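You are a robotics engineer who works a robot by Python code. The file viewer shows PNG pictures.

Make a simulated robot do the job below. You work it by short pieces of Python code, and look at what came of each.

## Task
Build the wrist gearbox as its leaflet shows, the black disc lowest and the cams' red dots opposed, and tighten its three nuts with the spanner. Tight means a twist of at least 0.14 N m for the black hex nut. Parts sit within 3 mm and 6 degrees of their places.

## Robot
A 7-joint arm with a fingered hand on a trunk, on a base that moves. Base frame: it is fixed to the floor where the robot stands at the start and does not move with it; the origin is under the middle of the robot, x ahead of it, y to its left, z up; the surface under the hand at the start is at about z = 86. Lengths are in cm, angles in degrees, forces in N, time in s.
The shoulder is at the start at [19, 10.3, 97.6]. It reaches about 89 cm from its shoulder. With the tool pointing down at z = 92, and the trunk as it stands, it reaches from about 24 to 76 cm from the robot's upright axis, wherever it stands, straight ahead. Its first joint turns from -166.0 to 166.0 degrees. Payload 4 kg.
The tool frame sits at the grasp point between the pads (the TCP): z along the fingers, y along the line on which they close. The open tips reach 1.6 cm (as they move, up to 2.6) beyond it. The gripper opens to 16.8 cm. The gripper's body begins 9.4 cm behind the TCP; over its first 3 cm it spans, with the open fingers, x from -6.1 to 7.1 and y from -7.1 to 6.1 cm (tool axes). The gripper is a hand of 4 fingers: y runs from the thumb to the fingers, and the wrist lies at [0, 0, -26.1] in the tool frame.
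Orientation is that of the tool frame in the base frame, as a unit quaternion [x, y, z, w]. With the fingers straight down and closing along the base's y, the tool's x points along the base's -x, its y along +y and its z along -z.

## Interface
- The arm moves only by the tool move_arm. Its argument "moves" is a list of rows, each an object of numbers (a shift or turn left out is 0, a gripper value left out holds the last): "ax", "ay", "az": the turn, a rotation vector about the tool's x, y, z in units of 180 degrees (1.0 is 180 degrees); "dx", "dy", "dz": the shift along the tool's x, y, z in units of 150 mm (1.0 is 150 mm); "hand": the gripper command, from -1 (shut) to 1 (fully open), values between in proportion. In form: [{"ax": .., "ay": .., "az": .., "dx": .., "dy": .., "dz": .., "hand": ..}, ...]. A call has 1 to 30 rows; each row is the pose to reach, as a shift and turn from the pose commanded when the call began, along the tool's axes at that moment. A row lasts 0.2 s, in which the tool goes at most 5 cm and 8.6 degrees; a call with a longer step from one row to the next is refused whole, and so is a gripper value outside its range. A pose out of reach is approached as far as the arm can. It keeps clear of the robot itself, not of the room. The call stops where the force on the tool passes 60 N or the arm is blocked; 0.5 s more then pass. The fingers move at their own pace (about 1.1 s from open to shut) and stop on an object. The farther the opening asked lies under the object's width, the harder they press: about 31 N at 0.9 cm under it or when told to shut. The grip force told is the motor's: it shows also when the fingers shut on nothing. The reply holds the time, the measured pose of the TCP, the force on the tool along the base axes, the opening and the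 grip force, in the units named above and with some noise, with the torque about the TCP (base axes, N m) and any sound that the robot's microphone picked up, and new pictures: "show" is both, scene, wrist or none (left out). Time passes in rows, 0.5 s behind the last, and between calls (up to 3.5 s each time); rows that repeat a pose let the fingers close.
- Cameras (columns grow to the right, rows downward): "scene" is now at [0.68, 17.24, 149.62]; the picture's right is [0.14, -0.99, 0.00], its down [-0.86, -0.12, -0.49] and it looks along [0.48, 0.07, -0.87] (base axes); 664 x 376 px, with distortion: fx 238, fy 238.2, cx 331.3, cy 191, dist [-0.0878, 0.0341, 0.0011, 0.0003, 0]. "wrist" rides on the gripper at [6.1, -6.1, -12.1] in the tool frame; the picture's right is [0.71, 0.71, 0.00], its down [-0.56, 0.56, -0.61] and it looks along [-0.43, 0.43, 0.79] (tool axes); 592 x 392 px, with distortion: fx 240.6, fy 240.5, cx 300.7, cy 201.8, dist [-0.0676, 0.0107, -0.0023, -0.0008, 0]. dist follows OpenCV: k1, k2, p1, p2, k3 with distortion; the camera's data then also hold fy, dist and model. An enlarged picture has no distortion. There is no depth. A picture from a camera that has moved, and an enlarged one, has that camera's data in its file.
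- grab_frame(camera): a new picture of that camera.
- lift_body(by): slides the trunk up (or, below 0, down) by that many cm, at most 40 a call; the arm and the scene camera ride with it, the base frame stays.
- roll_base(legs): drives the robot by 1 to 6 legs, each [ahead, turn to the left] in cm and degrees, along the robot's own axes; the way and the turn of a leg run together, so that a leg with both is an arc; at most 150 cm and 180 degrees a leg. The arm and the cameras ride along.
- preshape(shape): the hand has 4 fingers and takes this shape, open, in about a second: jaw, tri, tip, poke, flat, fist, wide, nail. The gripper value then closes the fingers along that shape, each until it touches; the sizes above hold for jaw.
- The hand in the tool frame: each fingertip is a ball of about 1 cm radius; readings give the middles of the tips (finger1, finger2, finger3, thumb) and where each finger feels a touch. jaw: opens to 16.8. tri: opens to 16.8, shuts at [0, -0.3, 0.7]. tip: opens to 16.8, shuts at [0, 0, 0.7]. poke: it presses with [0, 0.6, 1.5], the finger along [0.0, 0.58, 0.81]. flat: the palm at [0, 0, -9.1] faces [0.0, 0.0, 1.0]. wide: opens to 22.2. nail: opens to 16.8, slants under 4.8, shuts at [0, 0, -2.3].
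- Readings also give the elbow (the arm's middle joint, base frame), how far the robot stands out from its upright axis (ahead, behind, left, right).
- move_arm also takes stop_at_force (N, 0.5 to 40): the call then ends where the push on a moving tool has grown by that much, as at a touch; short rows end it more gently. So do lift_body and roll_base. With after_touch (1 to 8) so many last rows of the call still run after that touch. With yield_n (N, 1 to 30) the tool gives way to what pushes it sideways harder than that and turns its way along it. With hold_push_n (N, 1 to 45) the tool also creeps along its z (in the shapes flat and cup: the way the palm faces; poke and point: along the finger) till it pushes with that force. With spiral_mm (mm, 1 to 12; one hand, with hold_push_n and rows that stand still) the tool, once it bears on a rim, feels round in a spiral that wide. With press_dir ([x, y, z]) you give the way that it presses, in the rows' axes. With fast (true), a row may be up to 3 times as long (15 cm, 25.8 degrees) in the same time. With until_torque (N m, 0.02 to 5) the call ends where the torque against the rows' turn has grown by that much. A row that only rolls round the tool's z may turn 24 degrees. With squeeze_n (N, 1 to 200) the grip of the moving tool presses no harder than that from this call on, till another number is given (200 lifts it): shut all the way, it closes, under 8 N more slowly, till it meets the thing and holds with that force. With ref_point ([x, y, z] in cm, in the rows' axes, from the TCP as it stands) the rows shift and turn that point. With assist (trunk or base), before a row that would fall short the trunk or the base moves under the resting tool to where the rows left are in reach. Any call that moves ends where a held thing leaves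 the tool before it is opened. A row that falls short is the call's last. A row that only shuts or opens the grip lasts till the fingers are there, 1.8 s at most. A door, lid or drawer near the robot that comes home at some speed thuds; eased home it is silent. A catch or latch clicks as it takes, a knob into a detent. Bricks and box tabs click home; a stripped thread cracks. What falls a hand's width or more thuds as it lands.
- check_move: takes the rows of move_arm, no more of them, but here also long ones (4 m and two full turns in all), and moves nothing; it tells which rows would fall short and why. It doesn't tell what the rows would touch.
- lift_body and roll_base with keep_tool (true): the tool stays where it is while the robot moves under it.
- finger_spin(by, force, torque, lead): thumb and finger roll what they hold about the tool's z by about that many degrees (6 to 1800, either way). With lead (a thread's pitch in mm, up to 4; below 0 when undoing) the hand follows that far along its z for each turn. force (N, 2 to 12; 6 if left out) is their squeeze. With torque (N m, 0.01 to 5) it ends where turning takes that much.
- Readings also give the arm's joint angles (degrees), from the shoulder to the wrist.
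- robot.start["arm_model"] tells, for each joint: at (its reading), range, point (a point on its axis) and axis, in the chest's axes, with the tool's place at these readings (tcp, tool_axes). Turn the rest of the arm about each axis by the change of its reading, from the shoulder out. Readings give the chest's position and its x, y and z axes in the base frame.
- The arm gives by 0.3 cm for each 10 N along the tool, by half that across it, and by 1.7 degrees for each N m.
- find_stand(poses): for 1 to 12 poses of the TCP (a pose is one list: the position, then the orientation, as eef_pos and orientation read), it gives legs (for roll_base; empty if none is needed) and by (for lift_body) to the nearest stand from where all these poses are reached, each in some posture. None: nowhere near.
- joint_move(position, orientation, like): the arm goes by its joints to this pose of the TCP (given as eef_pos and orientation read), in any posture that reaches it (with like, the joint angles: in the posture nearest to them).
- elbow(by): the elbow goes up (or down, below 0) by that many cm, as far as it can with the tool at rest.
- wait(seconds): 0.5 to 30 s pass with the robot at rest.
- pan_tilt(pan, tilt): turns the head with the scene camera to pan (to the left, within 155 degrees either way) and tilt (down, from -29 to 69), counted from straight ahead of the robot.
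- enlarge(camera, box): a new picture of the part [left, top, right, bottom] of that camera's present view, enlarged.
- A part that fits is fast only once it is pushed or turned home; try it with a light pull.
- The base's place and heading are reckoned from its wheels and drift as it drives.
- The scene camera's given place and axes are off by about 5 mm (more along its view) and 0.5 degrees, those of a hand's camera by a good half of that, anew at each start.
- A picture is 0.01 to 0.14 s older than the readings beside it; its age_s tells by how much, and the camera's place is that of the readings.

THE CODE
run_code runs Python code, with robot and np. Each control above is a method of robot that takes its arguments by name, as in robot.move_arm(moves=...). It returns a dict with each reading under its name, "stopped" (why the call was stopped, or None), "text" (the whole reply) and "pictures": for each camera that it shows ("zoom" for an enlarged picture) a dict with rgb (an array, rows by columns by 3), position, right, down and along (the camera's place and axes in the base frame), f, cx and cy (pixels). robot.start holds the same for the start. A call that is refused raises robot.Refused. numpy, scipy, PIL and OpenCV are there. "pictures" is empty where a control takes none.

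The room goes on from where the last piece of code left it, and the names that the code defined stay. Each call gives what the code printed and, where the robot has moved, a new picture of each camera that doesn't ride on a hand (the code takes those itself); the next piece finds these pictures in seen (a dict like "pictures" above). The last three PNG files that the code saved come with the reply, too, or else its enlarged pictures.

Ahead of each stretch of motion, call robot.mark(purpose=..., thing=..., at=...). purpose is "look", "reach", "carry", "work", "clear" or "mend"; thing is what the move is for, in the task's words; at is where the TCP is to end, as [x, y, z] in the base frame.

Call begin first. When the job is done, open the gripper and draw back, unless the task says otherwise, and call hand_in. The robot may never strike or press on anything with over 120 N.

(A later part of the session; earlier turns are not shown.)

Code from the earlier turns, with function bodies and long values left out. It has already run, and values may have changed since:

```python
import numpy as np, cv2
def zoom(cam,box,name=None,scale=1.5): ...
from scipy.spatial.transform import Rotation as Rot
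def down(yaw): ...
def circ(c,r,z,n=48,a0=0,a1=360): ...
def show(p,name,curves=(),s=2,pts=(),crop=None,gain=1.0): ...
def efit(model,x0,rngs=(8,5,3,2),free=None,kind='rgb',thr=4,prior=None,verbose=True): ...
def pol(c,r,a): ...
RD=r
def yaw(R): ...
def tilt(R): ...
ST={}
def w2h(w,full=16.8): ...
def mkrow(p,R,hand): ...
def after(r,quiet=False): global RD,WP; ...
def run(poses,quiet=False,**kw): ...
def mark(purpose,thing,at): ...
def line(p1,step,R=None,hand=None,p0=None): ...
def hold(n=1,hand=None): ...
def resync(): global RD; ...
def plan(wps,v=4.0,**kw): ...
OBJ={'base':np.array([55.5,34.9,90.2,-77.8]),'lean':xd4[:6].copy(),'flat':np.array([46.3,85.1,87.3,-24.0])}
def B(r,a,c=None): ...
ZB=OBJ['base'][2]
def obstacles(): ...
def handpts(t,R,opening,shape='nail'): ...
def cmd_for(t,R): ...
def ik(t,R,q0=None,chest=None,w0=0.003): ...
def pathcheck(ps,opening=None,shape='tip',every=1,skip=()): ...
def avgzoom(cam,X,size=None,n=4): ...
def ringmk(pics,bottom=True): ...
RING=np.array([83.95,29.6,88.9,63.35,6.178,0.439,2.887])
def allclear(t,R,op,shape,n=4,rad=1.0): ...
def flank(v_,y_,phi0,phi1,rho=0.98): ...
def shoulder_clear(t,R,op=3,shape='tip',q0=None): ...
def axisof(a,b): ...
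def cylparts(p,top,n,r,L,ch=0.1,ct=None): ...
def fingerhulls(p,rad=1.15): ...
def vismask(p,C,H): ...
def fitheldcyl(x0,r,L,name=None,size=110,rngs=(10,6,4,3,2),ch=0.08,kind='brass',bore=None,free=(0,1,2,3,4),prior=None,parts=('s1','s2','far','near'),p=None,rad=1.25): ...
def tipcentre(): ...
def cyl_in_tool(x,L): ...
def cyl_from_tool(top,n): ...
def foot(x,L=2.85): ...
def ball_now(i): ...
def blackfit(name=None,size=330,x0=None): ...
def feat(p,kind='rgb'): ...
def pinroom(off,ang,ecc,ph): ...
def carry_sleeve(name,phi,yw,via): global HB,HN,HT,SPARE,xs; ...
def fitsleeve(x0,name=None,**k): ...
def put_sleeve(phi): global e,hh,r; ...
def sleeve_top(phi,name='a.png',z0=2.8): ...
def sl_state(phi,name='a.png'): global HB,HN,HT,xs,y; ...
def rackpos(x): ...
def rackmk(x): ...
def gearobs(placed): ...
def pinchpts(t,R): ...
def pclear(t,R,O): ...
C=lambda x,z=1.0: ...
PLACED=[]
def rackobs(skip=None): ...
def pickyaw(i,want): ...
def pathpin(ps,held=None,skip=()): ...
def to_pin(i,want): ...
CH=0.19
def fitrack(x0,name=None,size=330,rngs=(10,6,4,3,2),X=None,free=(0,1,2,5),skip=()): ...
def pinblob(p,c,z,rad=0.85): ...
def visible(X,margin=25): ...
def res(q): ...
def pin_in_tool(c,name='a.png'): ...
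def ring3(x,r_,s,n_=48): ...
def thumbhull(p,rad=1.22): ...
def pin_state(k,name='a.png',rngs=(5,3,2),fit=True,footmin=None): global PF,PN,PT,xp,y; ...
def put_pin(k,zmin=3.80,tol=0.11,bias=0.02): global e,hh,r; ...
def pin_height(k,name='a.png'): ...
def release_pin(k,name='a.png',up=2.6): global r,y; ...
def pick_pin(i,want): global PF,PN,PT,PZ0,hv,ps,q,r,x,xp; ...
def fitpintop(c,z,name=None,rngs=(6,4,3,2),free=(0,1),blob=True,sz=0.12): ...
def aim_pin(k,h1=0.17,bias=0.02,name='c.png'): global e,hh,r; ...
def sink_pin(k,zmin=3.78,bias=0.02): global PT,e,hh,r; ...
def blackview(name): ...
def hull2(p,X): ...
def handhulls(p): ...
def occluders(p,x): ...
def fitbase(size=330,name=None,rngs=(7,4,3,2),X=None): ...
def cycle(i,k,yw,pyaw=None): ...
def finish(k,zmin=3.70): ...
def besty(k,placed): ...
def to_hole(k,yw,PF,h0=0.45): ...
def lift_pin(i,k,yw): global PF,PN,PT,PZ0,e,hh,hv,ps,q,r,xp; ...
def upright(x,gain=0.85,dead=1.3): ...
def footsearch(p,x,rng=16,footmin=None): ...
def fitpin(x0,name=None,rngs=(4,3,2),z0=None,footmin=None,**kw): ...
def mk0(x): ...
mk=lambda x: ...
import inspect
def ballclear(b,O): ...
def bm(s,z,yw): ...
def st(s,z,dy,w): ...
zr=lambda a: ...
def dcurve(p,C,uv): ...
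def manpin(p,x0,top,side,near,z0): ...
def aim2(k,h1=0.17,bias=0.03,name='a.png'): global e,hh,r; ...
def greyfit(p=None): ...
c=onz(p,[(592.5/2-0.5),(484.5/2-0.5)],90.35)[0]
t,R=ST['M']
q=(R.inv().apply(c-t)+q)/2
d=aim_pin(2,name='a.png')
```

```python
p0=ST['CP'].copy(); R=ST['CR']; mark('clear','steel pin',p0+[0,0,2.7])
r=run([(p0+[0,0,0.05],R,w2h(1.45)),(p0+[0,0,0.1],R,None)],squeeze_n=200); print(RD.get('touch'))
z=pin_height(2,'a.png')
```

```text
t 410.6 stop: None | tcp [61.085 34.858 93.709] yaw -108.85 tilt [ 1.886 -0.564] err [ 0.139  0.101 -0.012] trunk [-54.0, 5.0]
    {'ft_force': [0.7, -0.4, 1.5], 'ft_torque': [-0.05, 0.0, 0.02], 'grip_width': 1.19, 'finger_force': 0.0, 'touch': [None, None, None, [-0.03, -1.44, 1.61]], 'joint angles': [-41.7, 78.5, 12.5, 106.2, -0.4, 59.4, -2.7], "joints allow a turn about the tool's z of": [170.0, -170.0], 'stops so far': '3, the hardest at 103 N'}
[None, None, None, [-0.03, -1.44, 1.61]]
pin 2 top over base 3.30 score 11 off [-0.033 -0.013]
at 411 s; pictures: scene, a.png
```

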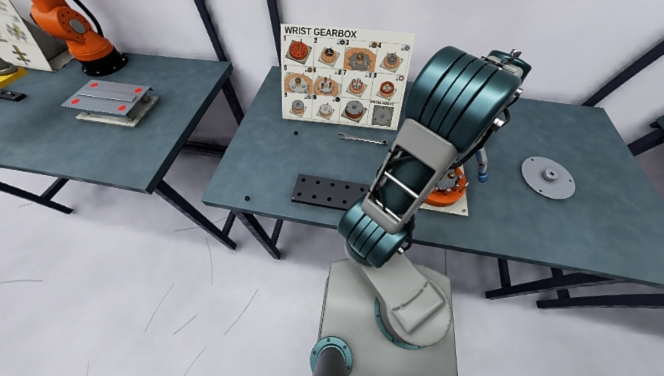

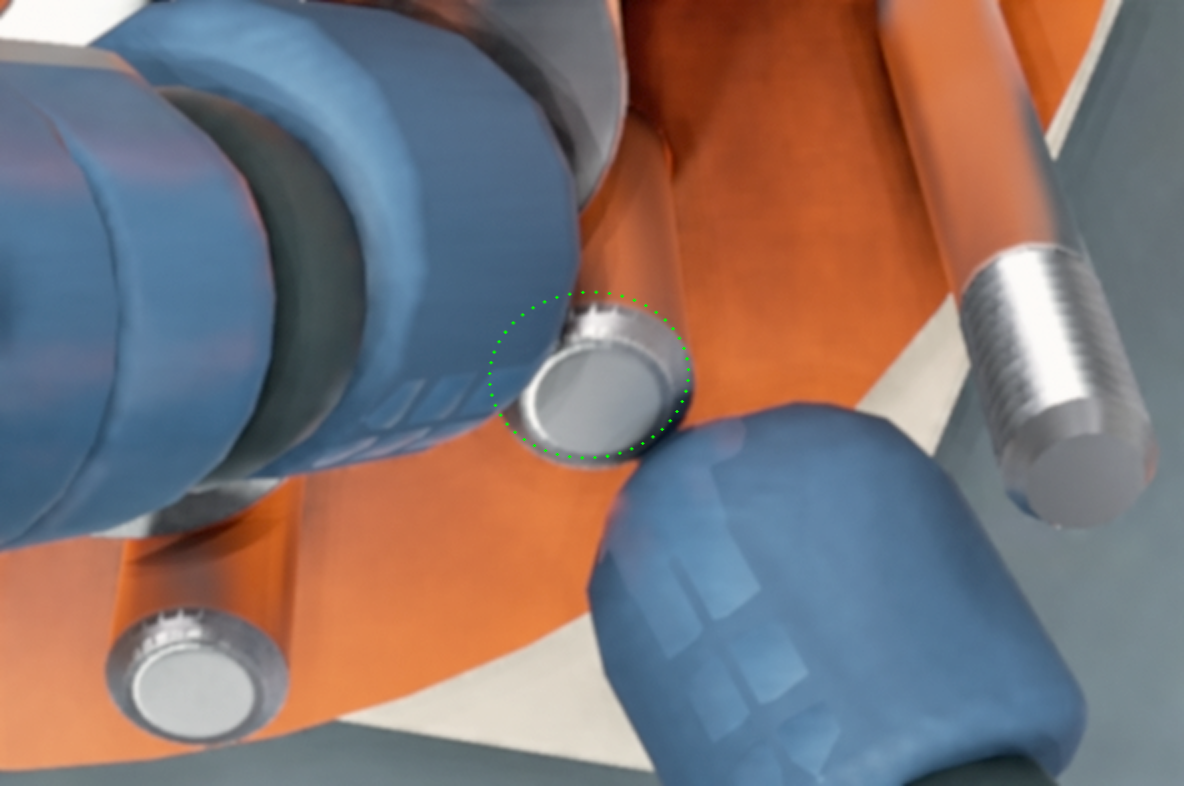

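```python
p0=ST['CP'].copy(); R=ST['CR']; mark('clear','steel pin',p0+[0,0,4.6])
r=run([(p0+[0,0,0.4],R,w2h(2.0)),(p0+[0,0,1.4],R,None),(p0+[0,0,3.0],zr(3)*R,None),(p0+[0.3,0,4.6],zr(9)*R,None)])
PLACED.append(2); y=fitbase(); OBJ['base']=y.copy()
p=avgzoom('wrist',np.r_[B(0,0),y[2]+2],280,n=3); show(p,'a.png',[circ(B(5.5,36*k),0.6,y[2]+2.88-CH,20) for k in range(10)]+[circ(B(7.2,90+120*k),0.3,y[2]+5.1,16) for k in range(3)],gain=1.15)
z=pin_height(2,'b.png'); print(y)
```

```text
t 411.9 stop: None | tcp [61.364 34.95  98.361] yaw -100.01 tilt [ 2.145 -0.3  ] err [0.118 0.192 0.04 ] trunk [-54.0, 5.0]
    {'ft_force': [0.1, 1.0, -0.2], 'ft_torque': [0.0, -0.02, 0.02], 'grip_width': 1.99, 'finger_force': 0.1, 'joint angles': [-39.4, 76.2, 8.5, 101.8, -1.3, 67.6, -10.7], "joints allow a turn about the tool's z of": [180.0, -160.0], 'stops so far': '3, the hardest at 103 N'}
fit n 65 med|r| 0.12 inl 0.95
pin 2 top over base 2.54 score 14 off [-0.006  0.008]
[ 55.972  35.381  89.984 -77.87 ]
at 412 s; pictures: scene, a.png, b.png
```

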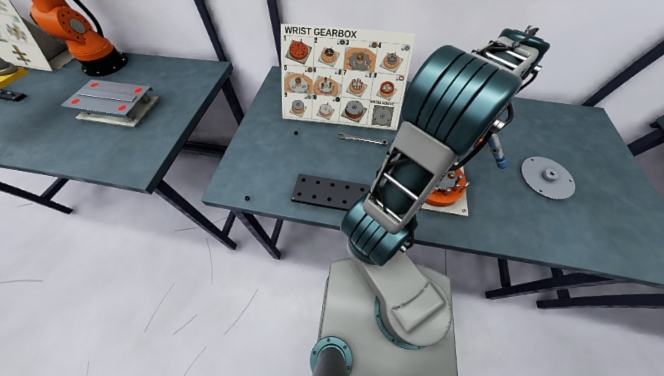

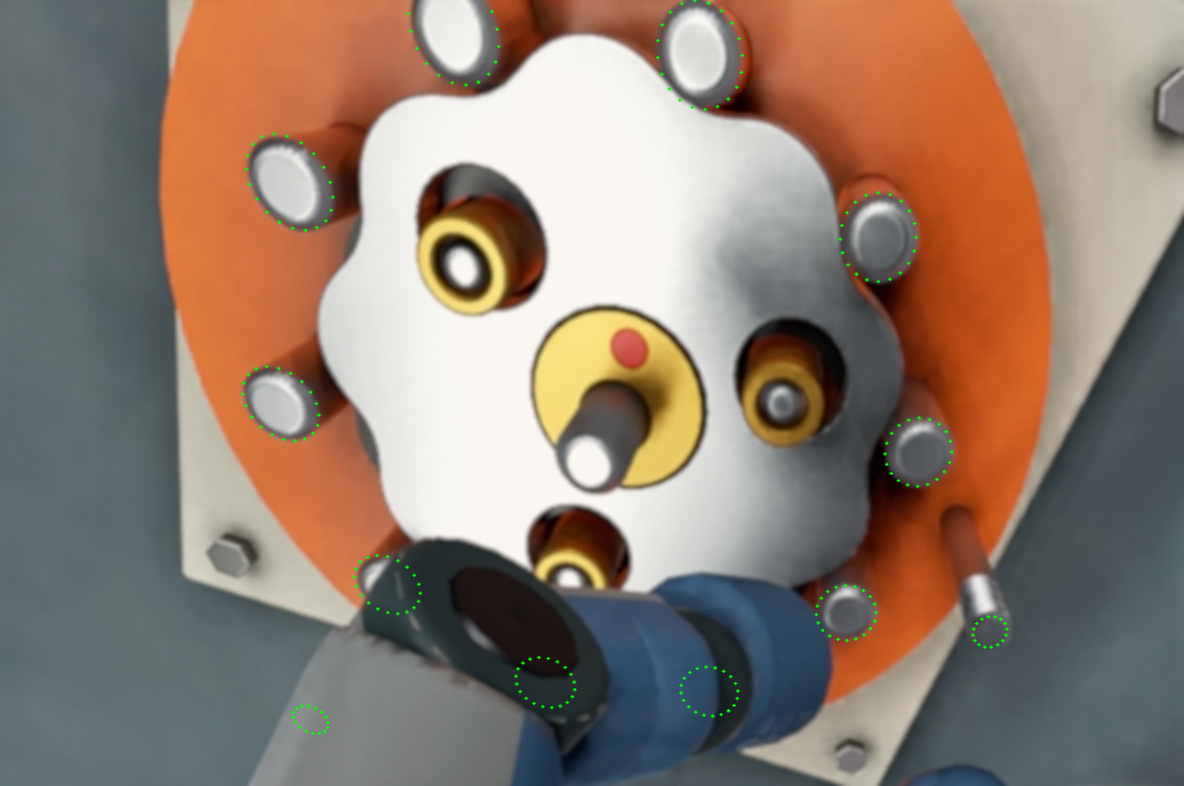

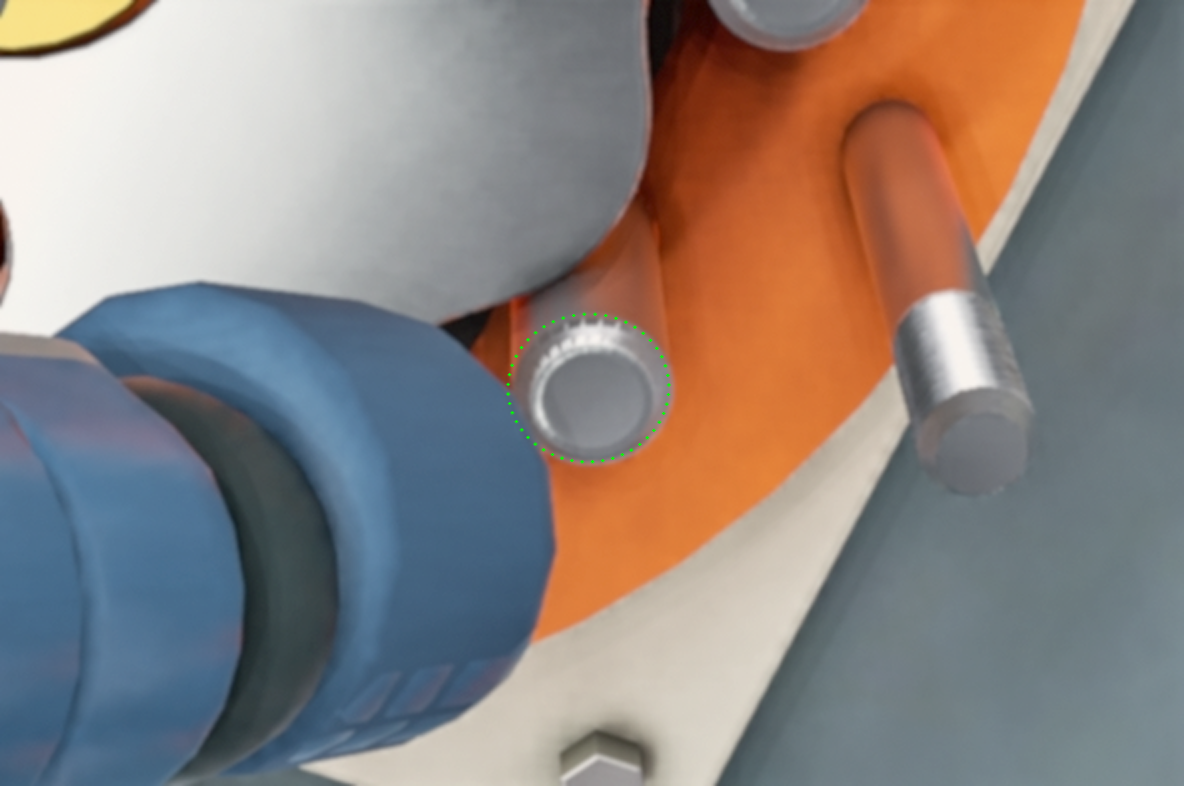

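```python
sc=robot.grab_frame(camera='scene')['pictures']['scene']
pa=zoom('scene',[300,75,405,132],'a.png',scale=2)
pb=avgzoom('scene',np.array([84,29.6,88.9]),100,n=2); show(pb,'b.png')
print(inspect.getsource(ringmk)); print(RING); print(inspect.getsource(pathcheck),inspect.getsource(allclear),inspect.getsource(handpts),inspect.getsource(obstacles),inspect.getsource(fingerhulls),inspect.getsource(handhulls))
```

```text
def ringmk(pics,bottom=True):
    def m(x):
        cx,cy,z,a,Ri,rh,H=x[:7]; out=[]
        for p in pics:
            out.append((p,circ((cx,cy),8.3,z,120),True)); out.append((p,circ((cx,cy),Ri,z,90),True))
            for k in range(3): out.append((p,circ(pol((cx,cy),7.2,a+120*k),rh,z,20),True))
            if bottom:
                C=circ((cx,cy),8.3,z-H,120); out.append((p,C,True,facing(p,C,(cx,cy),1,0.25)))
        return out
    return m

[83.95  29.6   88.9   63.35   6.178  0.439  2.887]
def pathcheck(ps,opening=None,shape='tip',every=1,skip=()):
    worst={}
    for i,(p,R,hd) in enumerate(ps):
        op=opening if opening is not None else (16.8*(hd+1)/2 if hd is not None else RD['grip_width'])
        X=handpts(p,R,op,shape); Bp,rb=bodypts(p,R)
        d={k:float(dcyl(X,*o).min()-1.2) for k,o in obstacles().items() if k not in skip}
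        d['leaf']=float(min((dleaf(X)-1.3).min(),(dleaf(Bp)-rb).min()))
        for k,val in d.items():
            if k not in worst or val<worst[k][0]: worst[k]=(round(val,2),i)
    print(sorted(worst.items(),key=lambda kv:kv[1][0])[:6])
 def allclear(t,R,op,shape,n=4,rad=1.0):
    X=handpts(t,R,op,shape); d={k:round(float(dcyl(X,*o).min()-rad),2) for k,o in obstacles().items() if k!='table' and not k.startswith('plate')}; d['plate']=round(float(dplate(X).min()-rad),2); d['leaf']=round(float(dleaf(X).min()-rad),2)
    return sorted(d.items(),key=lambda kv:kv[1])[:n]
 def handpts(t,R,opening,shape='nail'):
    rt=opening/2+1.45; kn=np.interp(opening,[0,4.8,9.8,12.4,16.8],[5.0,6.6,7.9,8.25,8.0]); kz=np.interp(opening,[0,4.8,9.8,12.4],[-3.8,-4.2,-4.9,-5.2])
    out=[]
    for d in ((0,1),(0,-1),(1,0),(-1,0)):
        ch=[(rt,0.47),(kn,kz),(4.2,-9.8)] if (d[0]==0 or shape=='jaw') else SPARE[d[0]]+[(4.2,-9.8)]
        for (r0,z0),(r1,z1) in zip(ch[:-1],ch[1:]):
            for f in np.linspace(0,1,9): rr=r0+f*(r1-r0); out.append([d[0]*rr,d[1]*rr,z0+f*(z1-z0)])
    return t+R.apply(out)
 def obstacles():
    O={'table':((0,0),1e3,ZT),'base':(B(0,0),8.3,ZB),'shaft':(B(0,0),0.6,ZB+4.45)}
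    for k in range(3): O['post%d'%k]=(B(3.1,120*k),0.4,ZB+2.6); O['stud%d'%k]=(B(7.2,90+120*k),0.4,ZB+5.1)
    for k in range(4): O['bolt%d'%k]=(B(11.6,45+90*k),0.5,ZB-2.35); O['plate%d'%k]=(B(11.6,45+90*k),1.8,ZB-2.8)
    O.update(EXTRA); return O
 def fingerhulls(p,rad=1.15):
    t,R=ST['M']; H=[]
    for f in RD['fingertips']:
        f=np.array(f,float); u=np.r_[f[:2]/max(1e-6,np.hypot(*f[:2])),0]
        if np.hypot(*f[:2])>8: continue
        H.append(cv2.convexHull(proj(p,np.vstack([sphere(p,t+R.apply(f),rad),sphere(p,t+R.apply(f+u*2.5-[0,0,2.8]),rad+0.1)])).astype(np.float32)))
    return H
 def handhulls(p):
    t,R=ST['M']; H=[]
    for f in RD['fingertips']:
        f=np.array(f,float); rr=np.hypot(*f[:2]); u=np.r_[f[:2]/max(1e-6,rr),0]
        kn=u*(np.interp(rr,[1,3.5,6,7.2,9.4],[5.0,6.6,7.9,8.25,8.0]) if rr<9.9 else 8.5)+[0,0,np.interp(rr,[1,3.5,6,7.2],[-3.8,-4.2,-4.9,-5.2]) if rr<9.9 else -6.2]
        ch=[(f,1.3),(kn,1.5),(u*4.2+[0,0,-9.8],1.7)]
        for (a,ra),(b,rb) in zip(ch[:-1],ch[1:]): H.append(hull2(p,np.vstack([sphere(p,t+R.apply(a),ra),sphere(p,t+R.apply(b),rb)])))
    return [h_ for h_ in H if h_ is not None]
at 412 s; pictures: a.png, b.png
```

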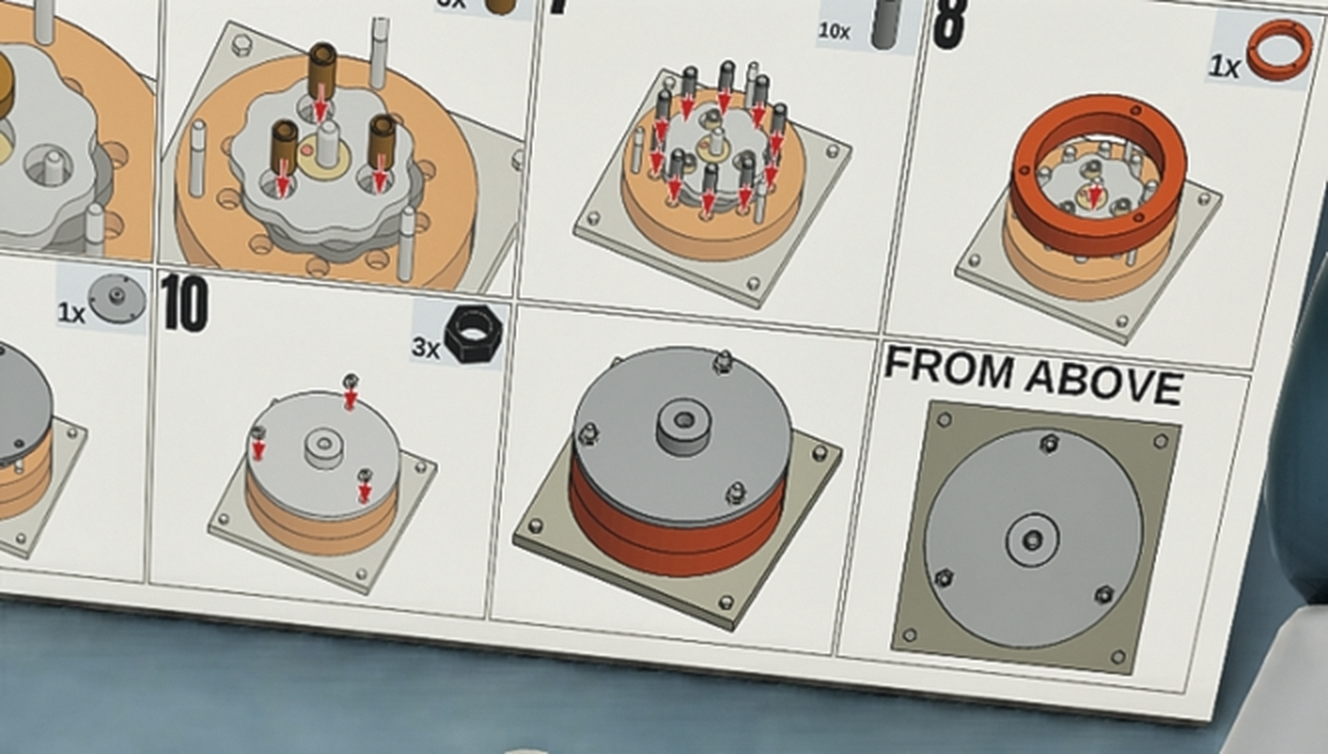

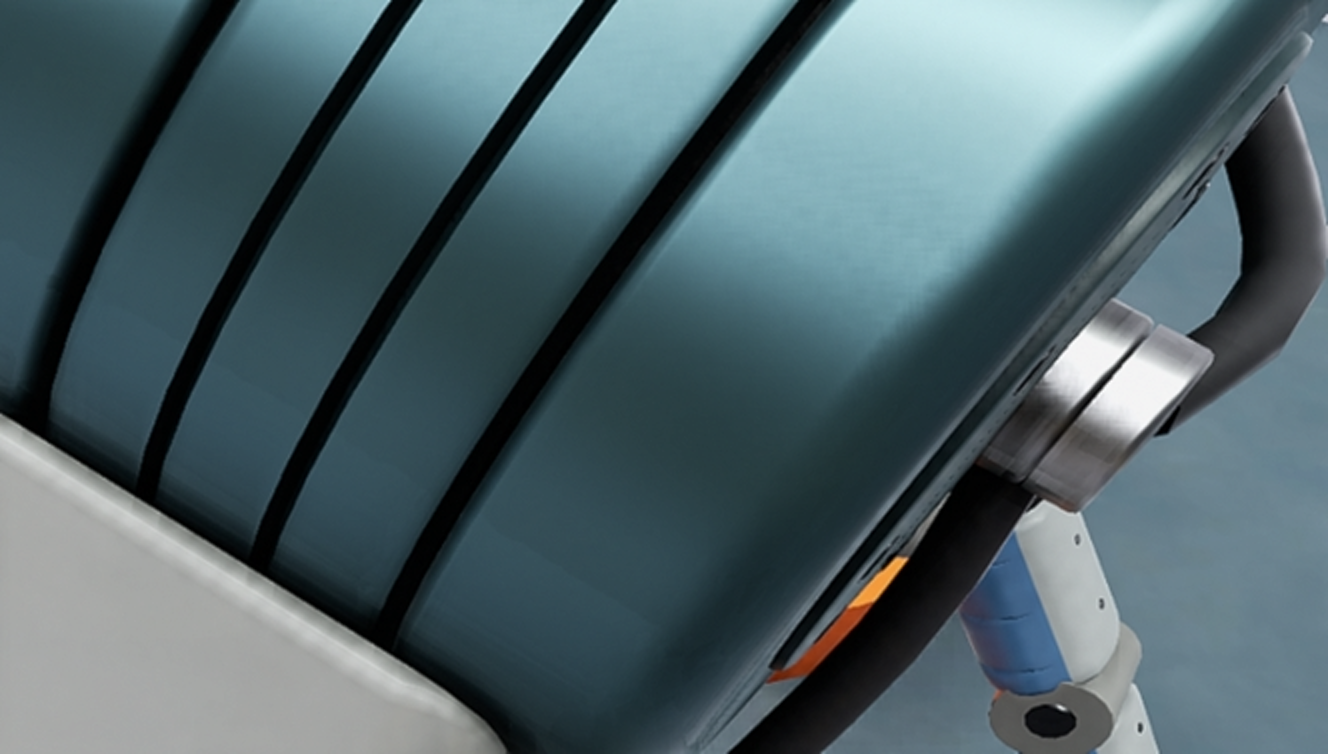

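```python
YR=-41.65; Rr=down(YR); hv=np.r_[RING[:2],94.0]; p0=ST['CP'].copy()
ps=plan([(np.r_[p0[:2]+[7,-1.5],99.0],zr(15)*ST['CR'],w2h(6)),(np.r_[hv[:2]-[3,-0.5],96.5],Rr,w2h(12)),(hv,Rr,w2h(15),2.5)],blend=1.5,v=4.5,w=8)
print(len(ps)); print(robot.check_move(moves=[mkrow(*q_) for q_ in ps+[(np.r_[RING[:2],88.2],Rr,None)]])['text'])
print(ik(np.r_[RING[:2],88.2],Rr) if 'ik' in globals() else '')
for p_,R_,h_ in ps: print(p_.round(1),round(yaw(R_)),allclear(p_,R_,16.8*(h_+1)/2,'tip',2))
```

```text
12
every row is in reach
fingertips at the last pose, as now bent (base frame): [[74.8, 37.9, 89.6], [85.4, 31.1, 87.7], [93.4, 21.4, 89.6], [82.8, 28.1, 87.6]]
(array([ -4.999,  31.763,  53.544,  51.673,  -0.021,  74.771, -60.188]), np.float64(0.007133610290239763))
[62.1 34.6 98.4] -98 [('stud0', 2.69), ('shaft', 4.07)]
[63.9 34.2 98.6] -94 [('stud0', 2.91), ('shaft', 5.04)]
[66.9 33.6 98.9] -88 [('stud0', 3.41), ('shaft', 6.73)]
[69.6 32.9 98.7] -81 [('stud0', 4.58), ('base', 7.2)]
[71.7 32.4 98.3] -73 [('stud0', 6.15), ('base', 7.39)]
[73.9 31.9 97.9] -66 [('ring', 7.6), ('stud0', 8.17)]
[76.1 31.3 97.5] -58 [('ring', 7.15), ('stud0', 7.72)]
[78.2 30.8 97. ] -51 [('ring', 6.68), ('stud0', 7.48)]
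[80.2 30.3 96.7] -44 [('ring', 6.27), ('stud0', 7.62)]
[81.7 30.  95.8] -42 [('ring', 5.44), ('stud0', 8.32)]
[83.3 29.7 94.5] -42 [('ring', 4.15), ('stud0', 9.61)]
[84.  29.6 94. ] -42 [('ring', 3.65), ('stud0', 10.22)]
at 412 s; pictures: scene
```

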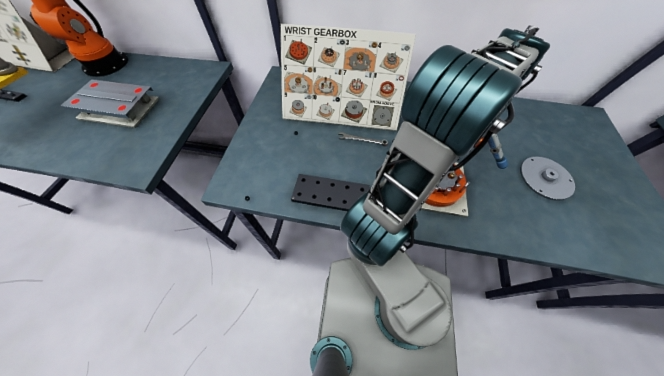

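```python
mark('reach','orange ring',np.r_[RING[:2],88.3])
r=run(ps); assert not r['stopped']
after(robot.preshape(shape='wide')); ST['hand']=1.0; resync(); print(RD['fingertips'],RD['grip_width'])
p=avgzoom('wrist',np.r_[RING[:2],88.9],380,n=3)
xr=efit(ringmk([p],False),RING,free=(0,1,2,3),rngs=(10,6,4,3,2),thr=3); print(xr)
show(p,'a.png',[m[1] for m in ringmk([p],True)(xr)[:5]])
```

```text
t 414.8 stop: None | tcp [84.027 29.864 93.963] yaw -41.49 tilt [-0.254  0.073] err [ 0.077  0.264 -0.037] trunk [-54.0, 5.0]
    {'ft_force': [0.4, 0.0, 0.8], 'ft_torque': [0.02, 0.01, -0.02], 'grip_width': 15.04, 'finger_force': 0.1, 'joint angles': [-3.0, 29.0, 52.4, 42.1, -0.2, 85.8, -59.5], "joints allow a turn about the tool's z of": [270.0, -120.0], 'stops so far': '3, the hardest at 103 N'}
t 415.7 stop: None | tcp [84.023 29.87  93.964] yaw -41.51 tilt [-0.18   0.076] err [ 0.073  0.27  -0.036] trunk [-54.0, 5.0]
    {'ft_force': [0.8, 0.7, 0.1], 'ft_torque': [-0.02, -0.02, -0.02], 'grip_width': 22.04, 'finger_force': 0.0, 'joint angles': [-3.1, 29.3, 52.3, 42.3, -0.4, 85.6, -59.3], 'stops so far': '3, the hardest at 103 N'}
   resync cmd [83.982 29.746 93.985] yaw -41.67 tilt [ 0.002 -0.027] meas-cmd [ 0.041  0.124 -0.021]
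[[12.18, 0.05, -1.21], [0.0, 12.14, -1.14], [-12.12, 0.12, -1.24], [-0.03, -11.99, -1.0]] 22.04
fit n 269 med|r| 0.13 inl 1.00
[83.964 29.672 88.862 63.342  6.178  0.439  2.887]
at 416 s; pictures: scene, a.png
```

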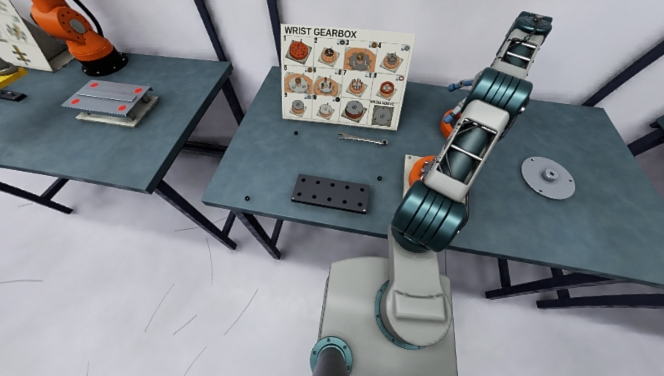

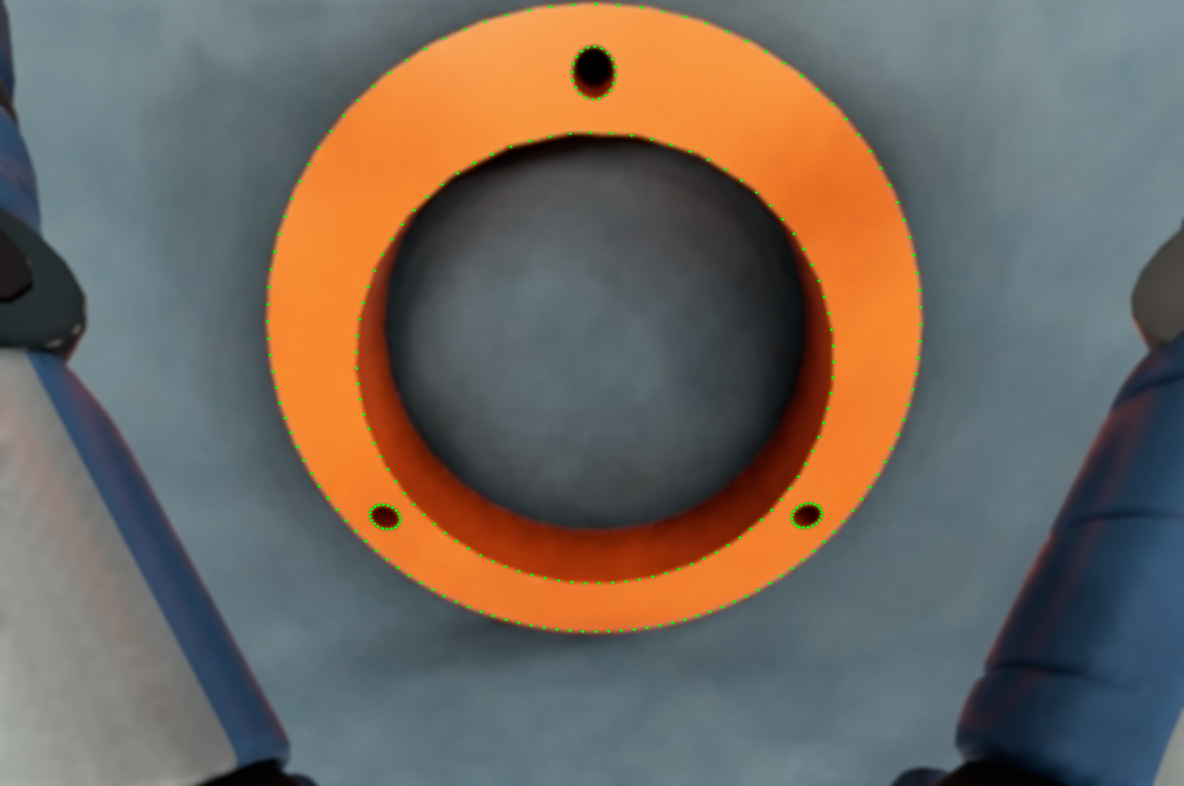

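```python
hw=lambda w:2*w/22.2-1
RING[:4]=xr[:4]; YR=xr[3]-105; Rr=down(YR)
tg,Rc=cmd_for(np.r_[xr[:2],88.45],Rr); p0=ST['CP'].copy()
ps=[(p0+(tg-p0)*np.array([min(1,f*2)]*2+[f]),Rc,hw(w)) for f,w in ((0.15,21),(0.4,20),(0.65,19),(0.85,18.4),(1,18.4))]
r=run(ps); print(RD['fingertips'],RD.get('touch'))
p=avgzoom('wrist',np.r_[RING[:2],88.9],480,n=3)
xr=efit(ringmk([p],False),RING,free=(0,1,2,3),rngs=(6,4,3,2),thr=3); print(xr); t,R=ST['M']; print('ring top in tool',R.inv().apply(xr[:3]-t))
show(p,'a.png',[m[1] for m in ringmk([p],True)(xr)[:5]])
```

```text
t 417.2 stop: None | tcp [83.977 29.368 88.598] yaw -41.84 tilt [ 0.255 -0.082] err [ 0.054 -0.18   0.127] trunk [-54.0, 5.0]
    {'ft_force': [0.0, 0.2, 0.7], 'ft_torque': [-0.01, -0.02, 0.0], 'grip_width': 18.05, 'finger_force': 0.1, 'joint angles': [-6.4, 33.8, 54.5, 49.4, -0.1, 76.0, -60.5], "joints allow a turn about the tool's z of": [290.0, -110.0], 'stops so far': '3, the hardest at 103 N'}
[[9.65, -0.04, 0.44], [0.06, 9.54, 0.35], [-9.65, 0.06, 0.36], [-0.08, -9.83, 0.31]] None
fit n 235 med|r| 0.16 inl 0.95
[83.98  29.436 89.057 63.272  6.178  0.439  2.887]
ring top in tool [ 0.041  0.054 -0.459]
at 417 s; pictures: scene, a.png
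```

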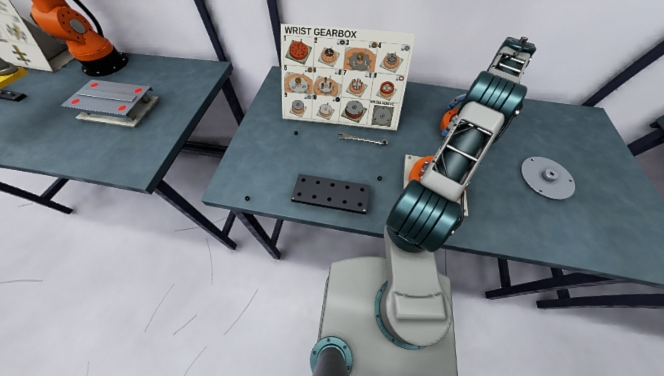

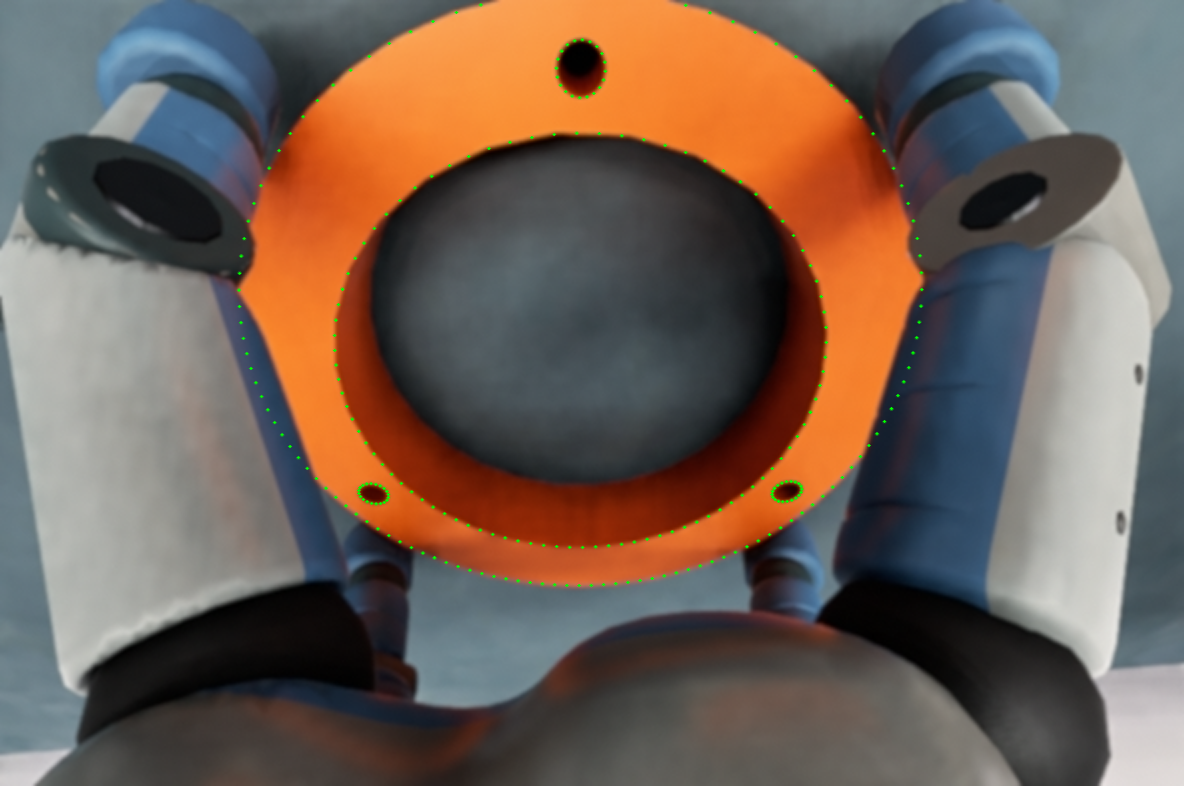

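```python
r=run(hold(1,hw(14.5)),squeeze_n=22); print(RD['fingertips'],RD.get('touch'))
def ringR(x): return Rot.from_rotvec(np.radians([x[4],x[5],0]))*Rot.from_euler('z',x[3],degrees=True)
def ringcurves(x,h=2.887,Ri=6.178,rh=0.439):
    Rq=ringR(x); T=lambda C:x[:3]+Rq.apply(C)
    return [T(circ((0,0),8.3,0,144)),T(circ((0,0),Ri,0,108)),T(circ((0,0),Ri,-h,108))]+[T(circ(pol((0,0),7.2,120*k),rh,0,24)) for k in range(3)]
def fitring(x0,name=None,rngs=(6,4,3,2),size=480,p=None):
    x0=np.array(x0,float); p=p or avgzoom('wrist',x0[:3],size,n=3); H=handhulls(p); Cs=ringcurves(x0)
    ms=[vismask(p,C,H) for C in Cs[:3]]+[np.ones(24,bool)]*3
    d=(Cs[2]-x0[:3])[:,:2]; vv=(p['position']-Cs[2])[:,:2]; ms[2]&=((d*vv).sum(1)/np.linalg.norm(d,axis=1)<-3)
    mk=lambda x:[(p,C,True,m) for C,m in zip(ringcurves(x),ms)]
    x=efit(mk,x0,rngs=rngs,thr=3); fitring.p=p; t,R=ST['M']
    fitring.T=(R.inv().apply(x[:3]-t),R.inv()*ringR(x)); print('ring',x,'in tool',fitring.T[0],'axis in tool',fitring.T[1].apply([0,0,1])[:2]*57.3)
    if name: show(p,name,[m[1][m[3]] for m in mk(x)])
    return x
def ring_from_tool(T):
    t,R=ST['M']; Rq=R*T[1]; a=np.degrees(np.arctan2(*Rq.apply([1,0,0])[1::-1])); rv=np.degrees((Rq*Rot.from_euler('z',-a,degrees=True)).as_rotvec()); return np.r_[t+R.apply(T[0]),a,rv[:2]]
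xr6=fitring(np.r_[xr[:4],0,0],'a.png')
```

```text
t 418.2 stop: None | tcp [84.033 29.447 88.587] yaw -41.76 tilt [ 0.189 -0.146] err [ 0.11  -0.101  0.116] trunk [-54.0, 5.0]
    {'ft_force': [0.1, -0.9, 2.4], 'mean force': [-0.55, -0.49, 0.9], 'ft_torque': [-0.05, 0.03, 0.05], 'grip_width': 16.32, 'finger_force': 22.4, 'touch': [[8.38, 0.03, -0.29], [0.0, 8.28, -0.29], [-8.19, 0.01, -0.22], [0.01, -8.3, -0.27]], 'joint angles': [-6.4, 33.6, 54.5, 49.2, 0.2, 76.1, -60.7], "joints allow a turn about the tool's z of": [290.0, -110.0], 'stops so far': '3, the hardest at 103 N'}
[[9.26, -0.03, 0.63], [-0.02, 9.06, 0.63], [-9.12, 0.02, 0.73], [-0.02, -9.18, 0.6]] [[8.38, 0.03, -0.29], [0.0, 8.28, -0.29], [-8.19, 0.01, -0.22], [0.01, -8.3, -0.27]]
fit n 261 med|r| 0.18 inl 0.99
ring [84.019 29.532 88.956 63.353 -0.113 -0.054] in tool [ 0.065  0.055 -0.369] axis in tool [-0.122  0.066]
at 418 s; pictures: scene, a.png
```

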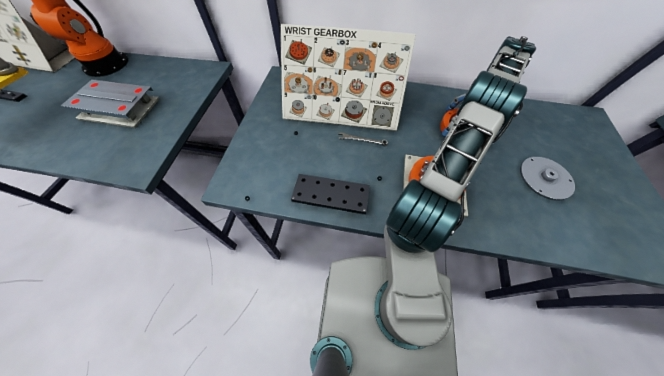

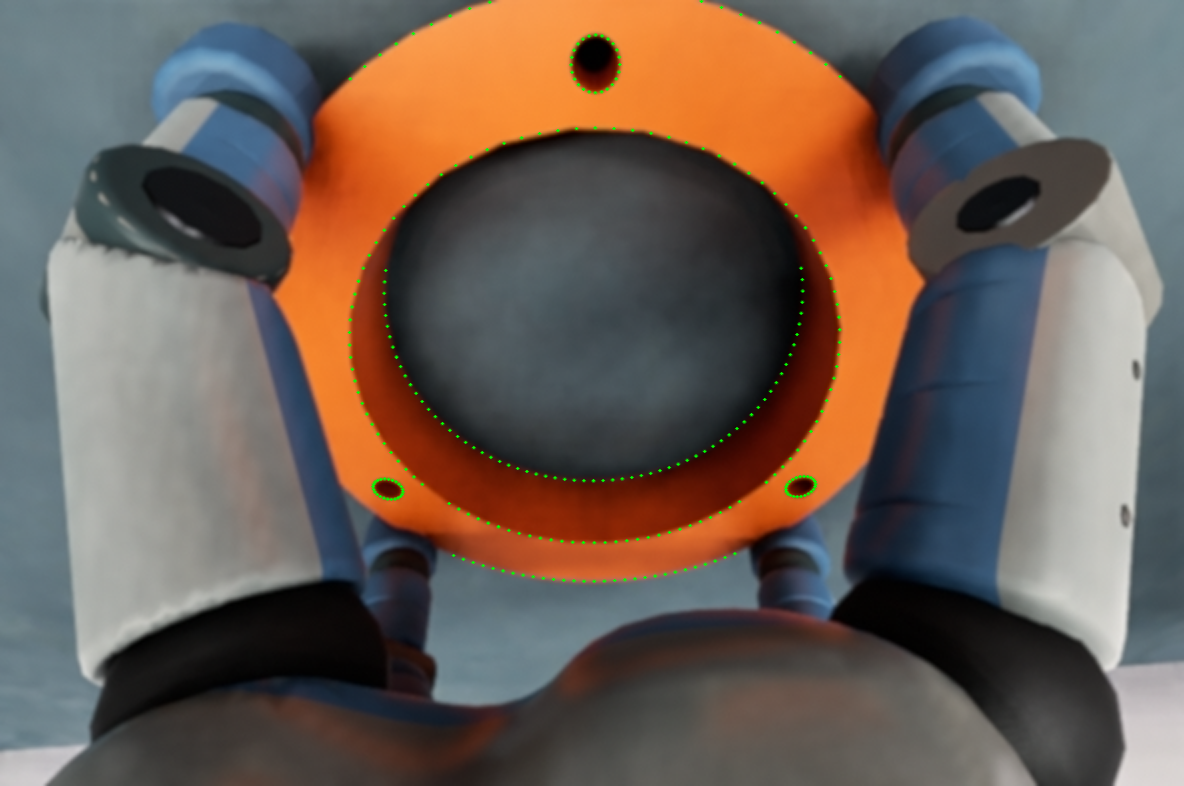

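```python
TR0=fitring.T
mark('carry','orange ring',np.r_[B(0,0),ZB+2.5])
r=run(line(ST['CP']+[0,0,1.6],0.55)); print(RD['fingertips'],RD.get('touch'))
xr6=fitring(ring_from_tool(TR0),'a.png')
```

```text
t 419.3 stop: None | tcp [83.969 29.447 89.979] yaw -41.81 tilt [0.123 0.03 ] err [ 0.046 -0.101 -0.093] trunk [-54.0, 5.0]
    {'ft_force': [-0.2, -0.3, -7.2], 'ft_torque': [-0.04, -0.01, -0.01], 'grip_width': 16.32, 'finger_force': 22.0, 'touch': [[8.4, -0.02, -0.39], [-0.01, 8.26, -0.4], [-8.19, 0.01, -0.28], [0.03, -8.3, -0.34]], 'joint angles': [-5.6, 32.7, 53.2, 48.4, 0.0, 78.2, -60.4], "joints allow a turn about the tool's z of": [280.0, -110.0], 'stops so far': '3, the hardest at 103 N'}
[[9.26, -0.02, 0.66], [-0.02, 9.06, 0.63], [-9.0, 0.0, 0.71], [-0.03, -9.24, 0.68]] [[8.4, -0.02, -0.39], [-0.01, 8.26, -0.4], [-8.19, 0.01, -0.28], [0.03, -8.3, -0.34]]
fit n 291 med|r| 0.17 inl 1.00
ring [83.957 29.537 90.321 63.327  0.118  0.037] in tool [ 0.069  0.06  -0.342] axis in tool [-0.178  0.041]
at 419 s; pictures: scene, a.png
```

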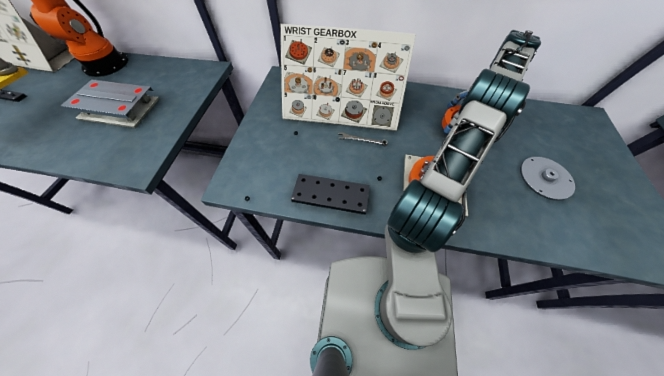

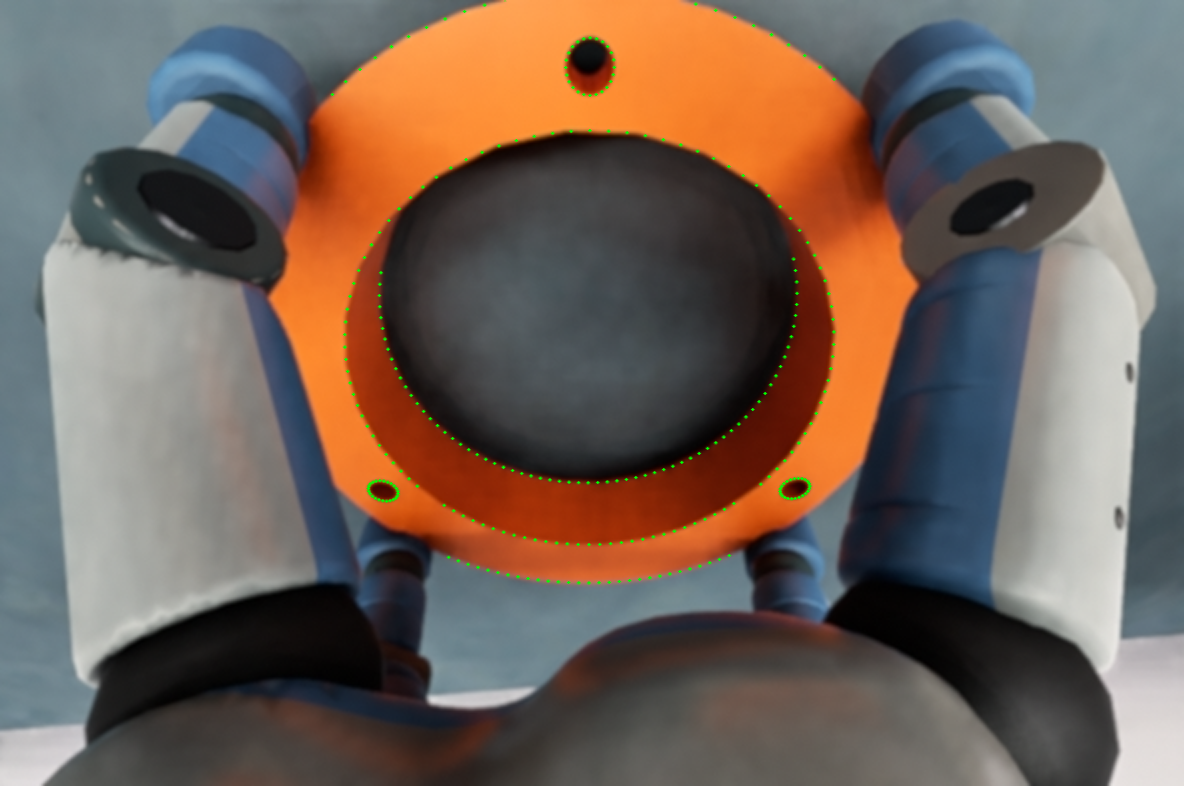

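```python
TR=fitring.T
def tool_for_ring(T,c,a):
    "tool pose with the held thing level, top centre at c, direction a"
    R=Rot.from_euler('z',a,degrees=True)*T[1].inv(); return np.array(c)-R.apply(T[0]),R
GB=np.array([55.87,35.38,90.02,-77.87]); OBJ['base']=GB.copy()
hv,Rh=tool_for_ring(TR,np.r_[GB[:2],GB[2]+5.1+1.5+2.887],GB[3]+90); print(hv,yaw(Rh),tilt(Rh),shoulder_clear(hv-[0,0,6.6],Rh,16.8,'jaw'))
p0=ST['CP'].copy(); hv=hv+[0,0,0.15]
ps=plan([(p0+[-0.5,0,4],None,None,1.8),(np.r_[76,31.2,100.4],zr(-15)*ST['CR'],None,3.0),(np.r_[hv[:2]+[2,-0.4],100.2],Rh,None,3.5),(hv,Rh,None,1.2)],blend=1.5,v=3.5,w=6)
for p_,R_,_ in ps:
    c=p_+R_.apply(TR[0]); d=min(np.hypot(*(c[:2]-B(7.2,90+120*k))) for k in range(3)); print(p_.round(1),round(yaw(R_)),'bottom %.1f'%(c[2]-2.89),'nearest stud %.1f'%d)
print(robot.check_move(moves=[mkrow(*q_) for q_ in ps[:30]])['text'].split('\n')[0])
```

```text
[55.807 35.313 99.165] -93.00539434812087 [ 0.032 -0.18 ] (22.2, array([-39.,  78.,   4., 120.,   0.,  56., -21.]))
[83.8 29.5 91.1] -42 bottom 88.6 nearest stud 22.1
[83.6 29.6 92.9] -42 bottom 90.3 nearest stud 21.9
[82.9 29.7 94.5] -43 bottom 91.9 nearest stud 21.2
[80.8 30.1 96.3] -47 bottom 93.7 nearest stud 19.1
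[78.6 30.6 98.2] -52 bottom 95.6 nearest stud 16.9
[ 76.4  31.1 100. ] -56 bottom 97.4 nearest stud 14.6
[ 73.7  31.7 100.4] -61 bottom 97.8 nearest stud 11.9
[ 70.7  32.3 100.3] -67 bottom 97.8 nearest stud 9.0
[ 67.7  32.9 100.3] -73 bottom 97.8 nearest stud 6.2
[ 64.7  33.5 100.3] -79 bottom 97.7 nearest stud 3.8
[ 61.8  34.1 100.2] -85 bottom 97.7 nearest stud 2.9
[ 59.1  34.6 100.2] -90 bottom 97.7 nearest stud 4.3
[ 57.6  34.9 100. ] -93 bottom 97.5 nearest stud 5.5
[56.6 35.2 99.7] -93 bottom 97.1 nearest stud 6.5
[55.8 35.3 99.3] -93 bottom 96.8 nearest stud 7.2
every row is in reach
at 419 s; pictures: scene
```

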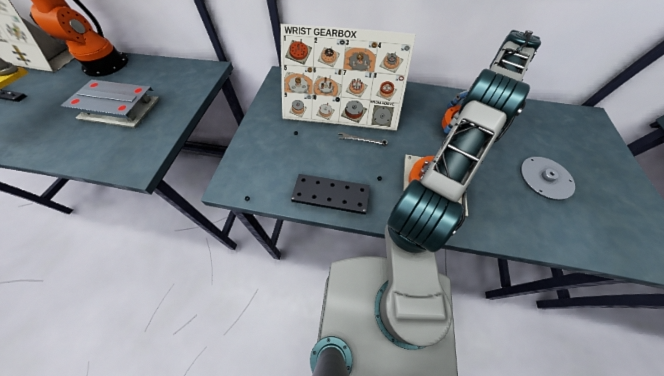

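```python
r=run(ps); print(RD.get('touch'))
xr6=fitring(ring_from_tool(TR),None); TR=fitring.T
y=GB.copy()
p=fitring.p; show(p,'a.png',[circ(B(5.5,36*k),0.6,y[2]+2.85-CH,20) for k in range(10)]+[circ(B(7.2,90+120*k),0.3,y[2]+5.1,16) for k in range(3)],gain=1.3)
```

```text
t 422.8 stop: None | tcp [55.894 35.359 99.296] yaw -92.97 tilt [-0.058 -0.018] err [ 0.087  0.046 -0.019] trunk [-54.0, 5.0]
    {'ft_force': [-0.5, 0.1, -7.6], 'ft_torque': [-0.03, 0.0, 0.03], 'grip_width': 16.29, 'finger_force': 22.0, 'touch': [[8.4, 0.0, -0.35], [0.07, 8.3, -0.21], [-8.21, 0.03, -0.15], [-0.02, -8.35, -0.35]], 'joint angles': [-42.4, 81.7, 1.1, 108.8, 0.2, 70.1, -21.7], "joints allow a turn about the tool's z of": [190.0, -150.0], 'stops so far': '3, the hardest at 103 N'}
[[8.4, 0.0, -0.35], [0.07, 8.3, -0.21], [-8.21, 0.03, -0.15], [-0.02, -8.35, -0.35]]
fit n 291 med|r| 0.17 inl 0.98
ring [55.963 35.415 99.607 12.166  0.19   0.191] in tool [ 0.06   0.066 -0.311] axis in tool [-0.201  0.143]
at 423 s; pictures: scene, a.png
```

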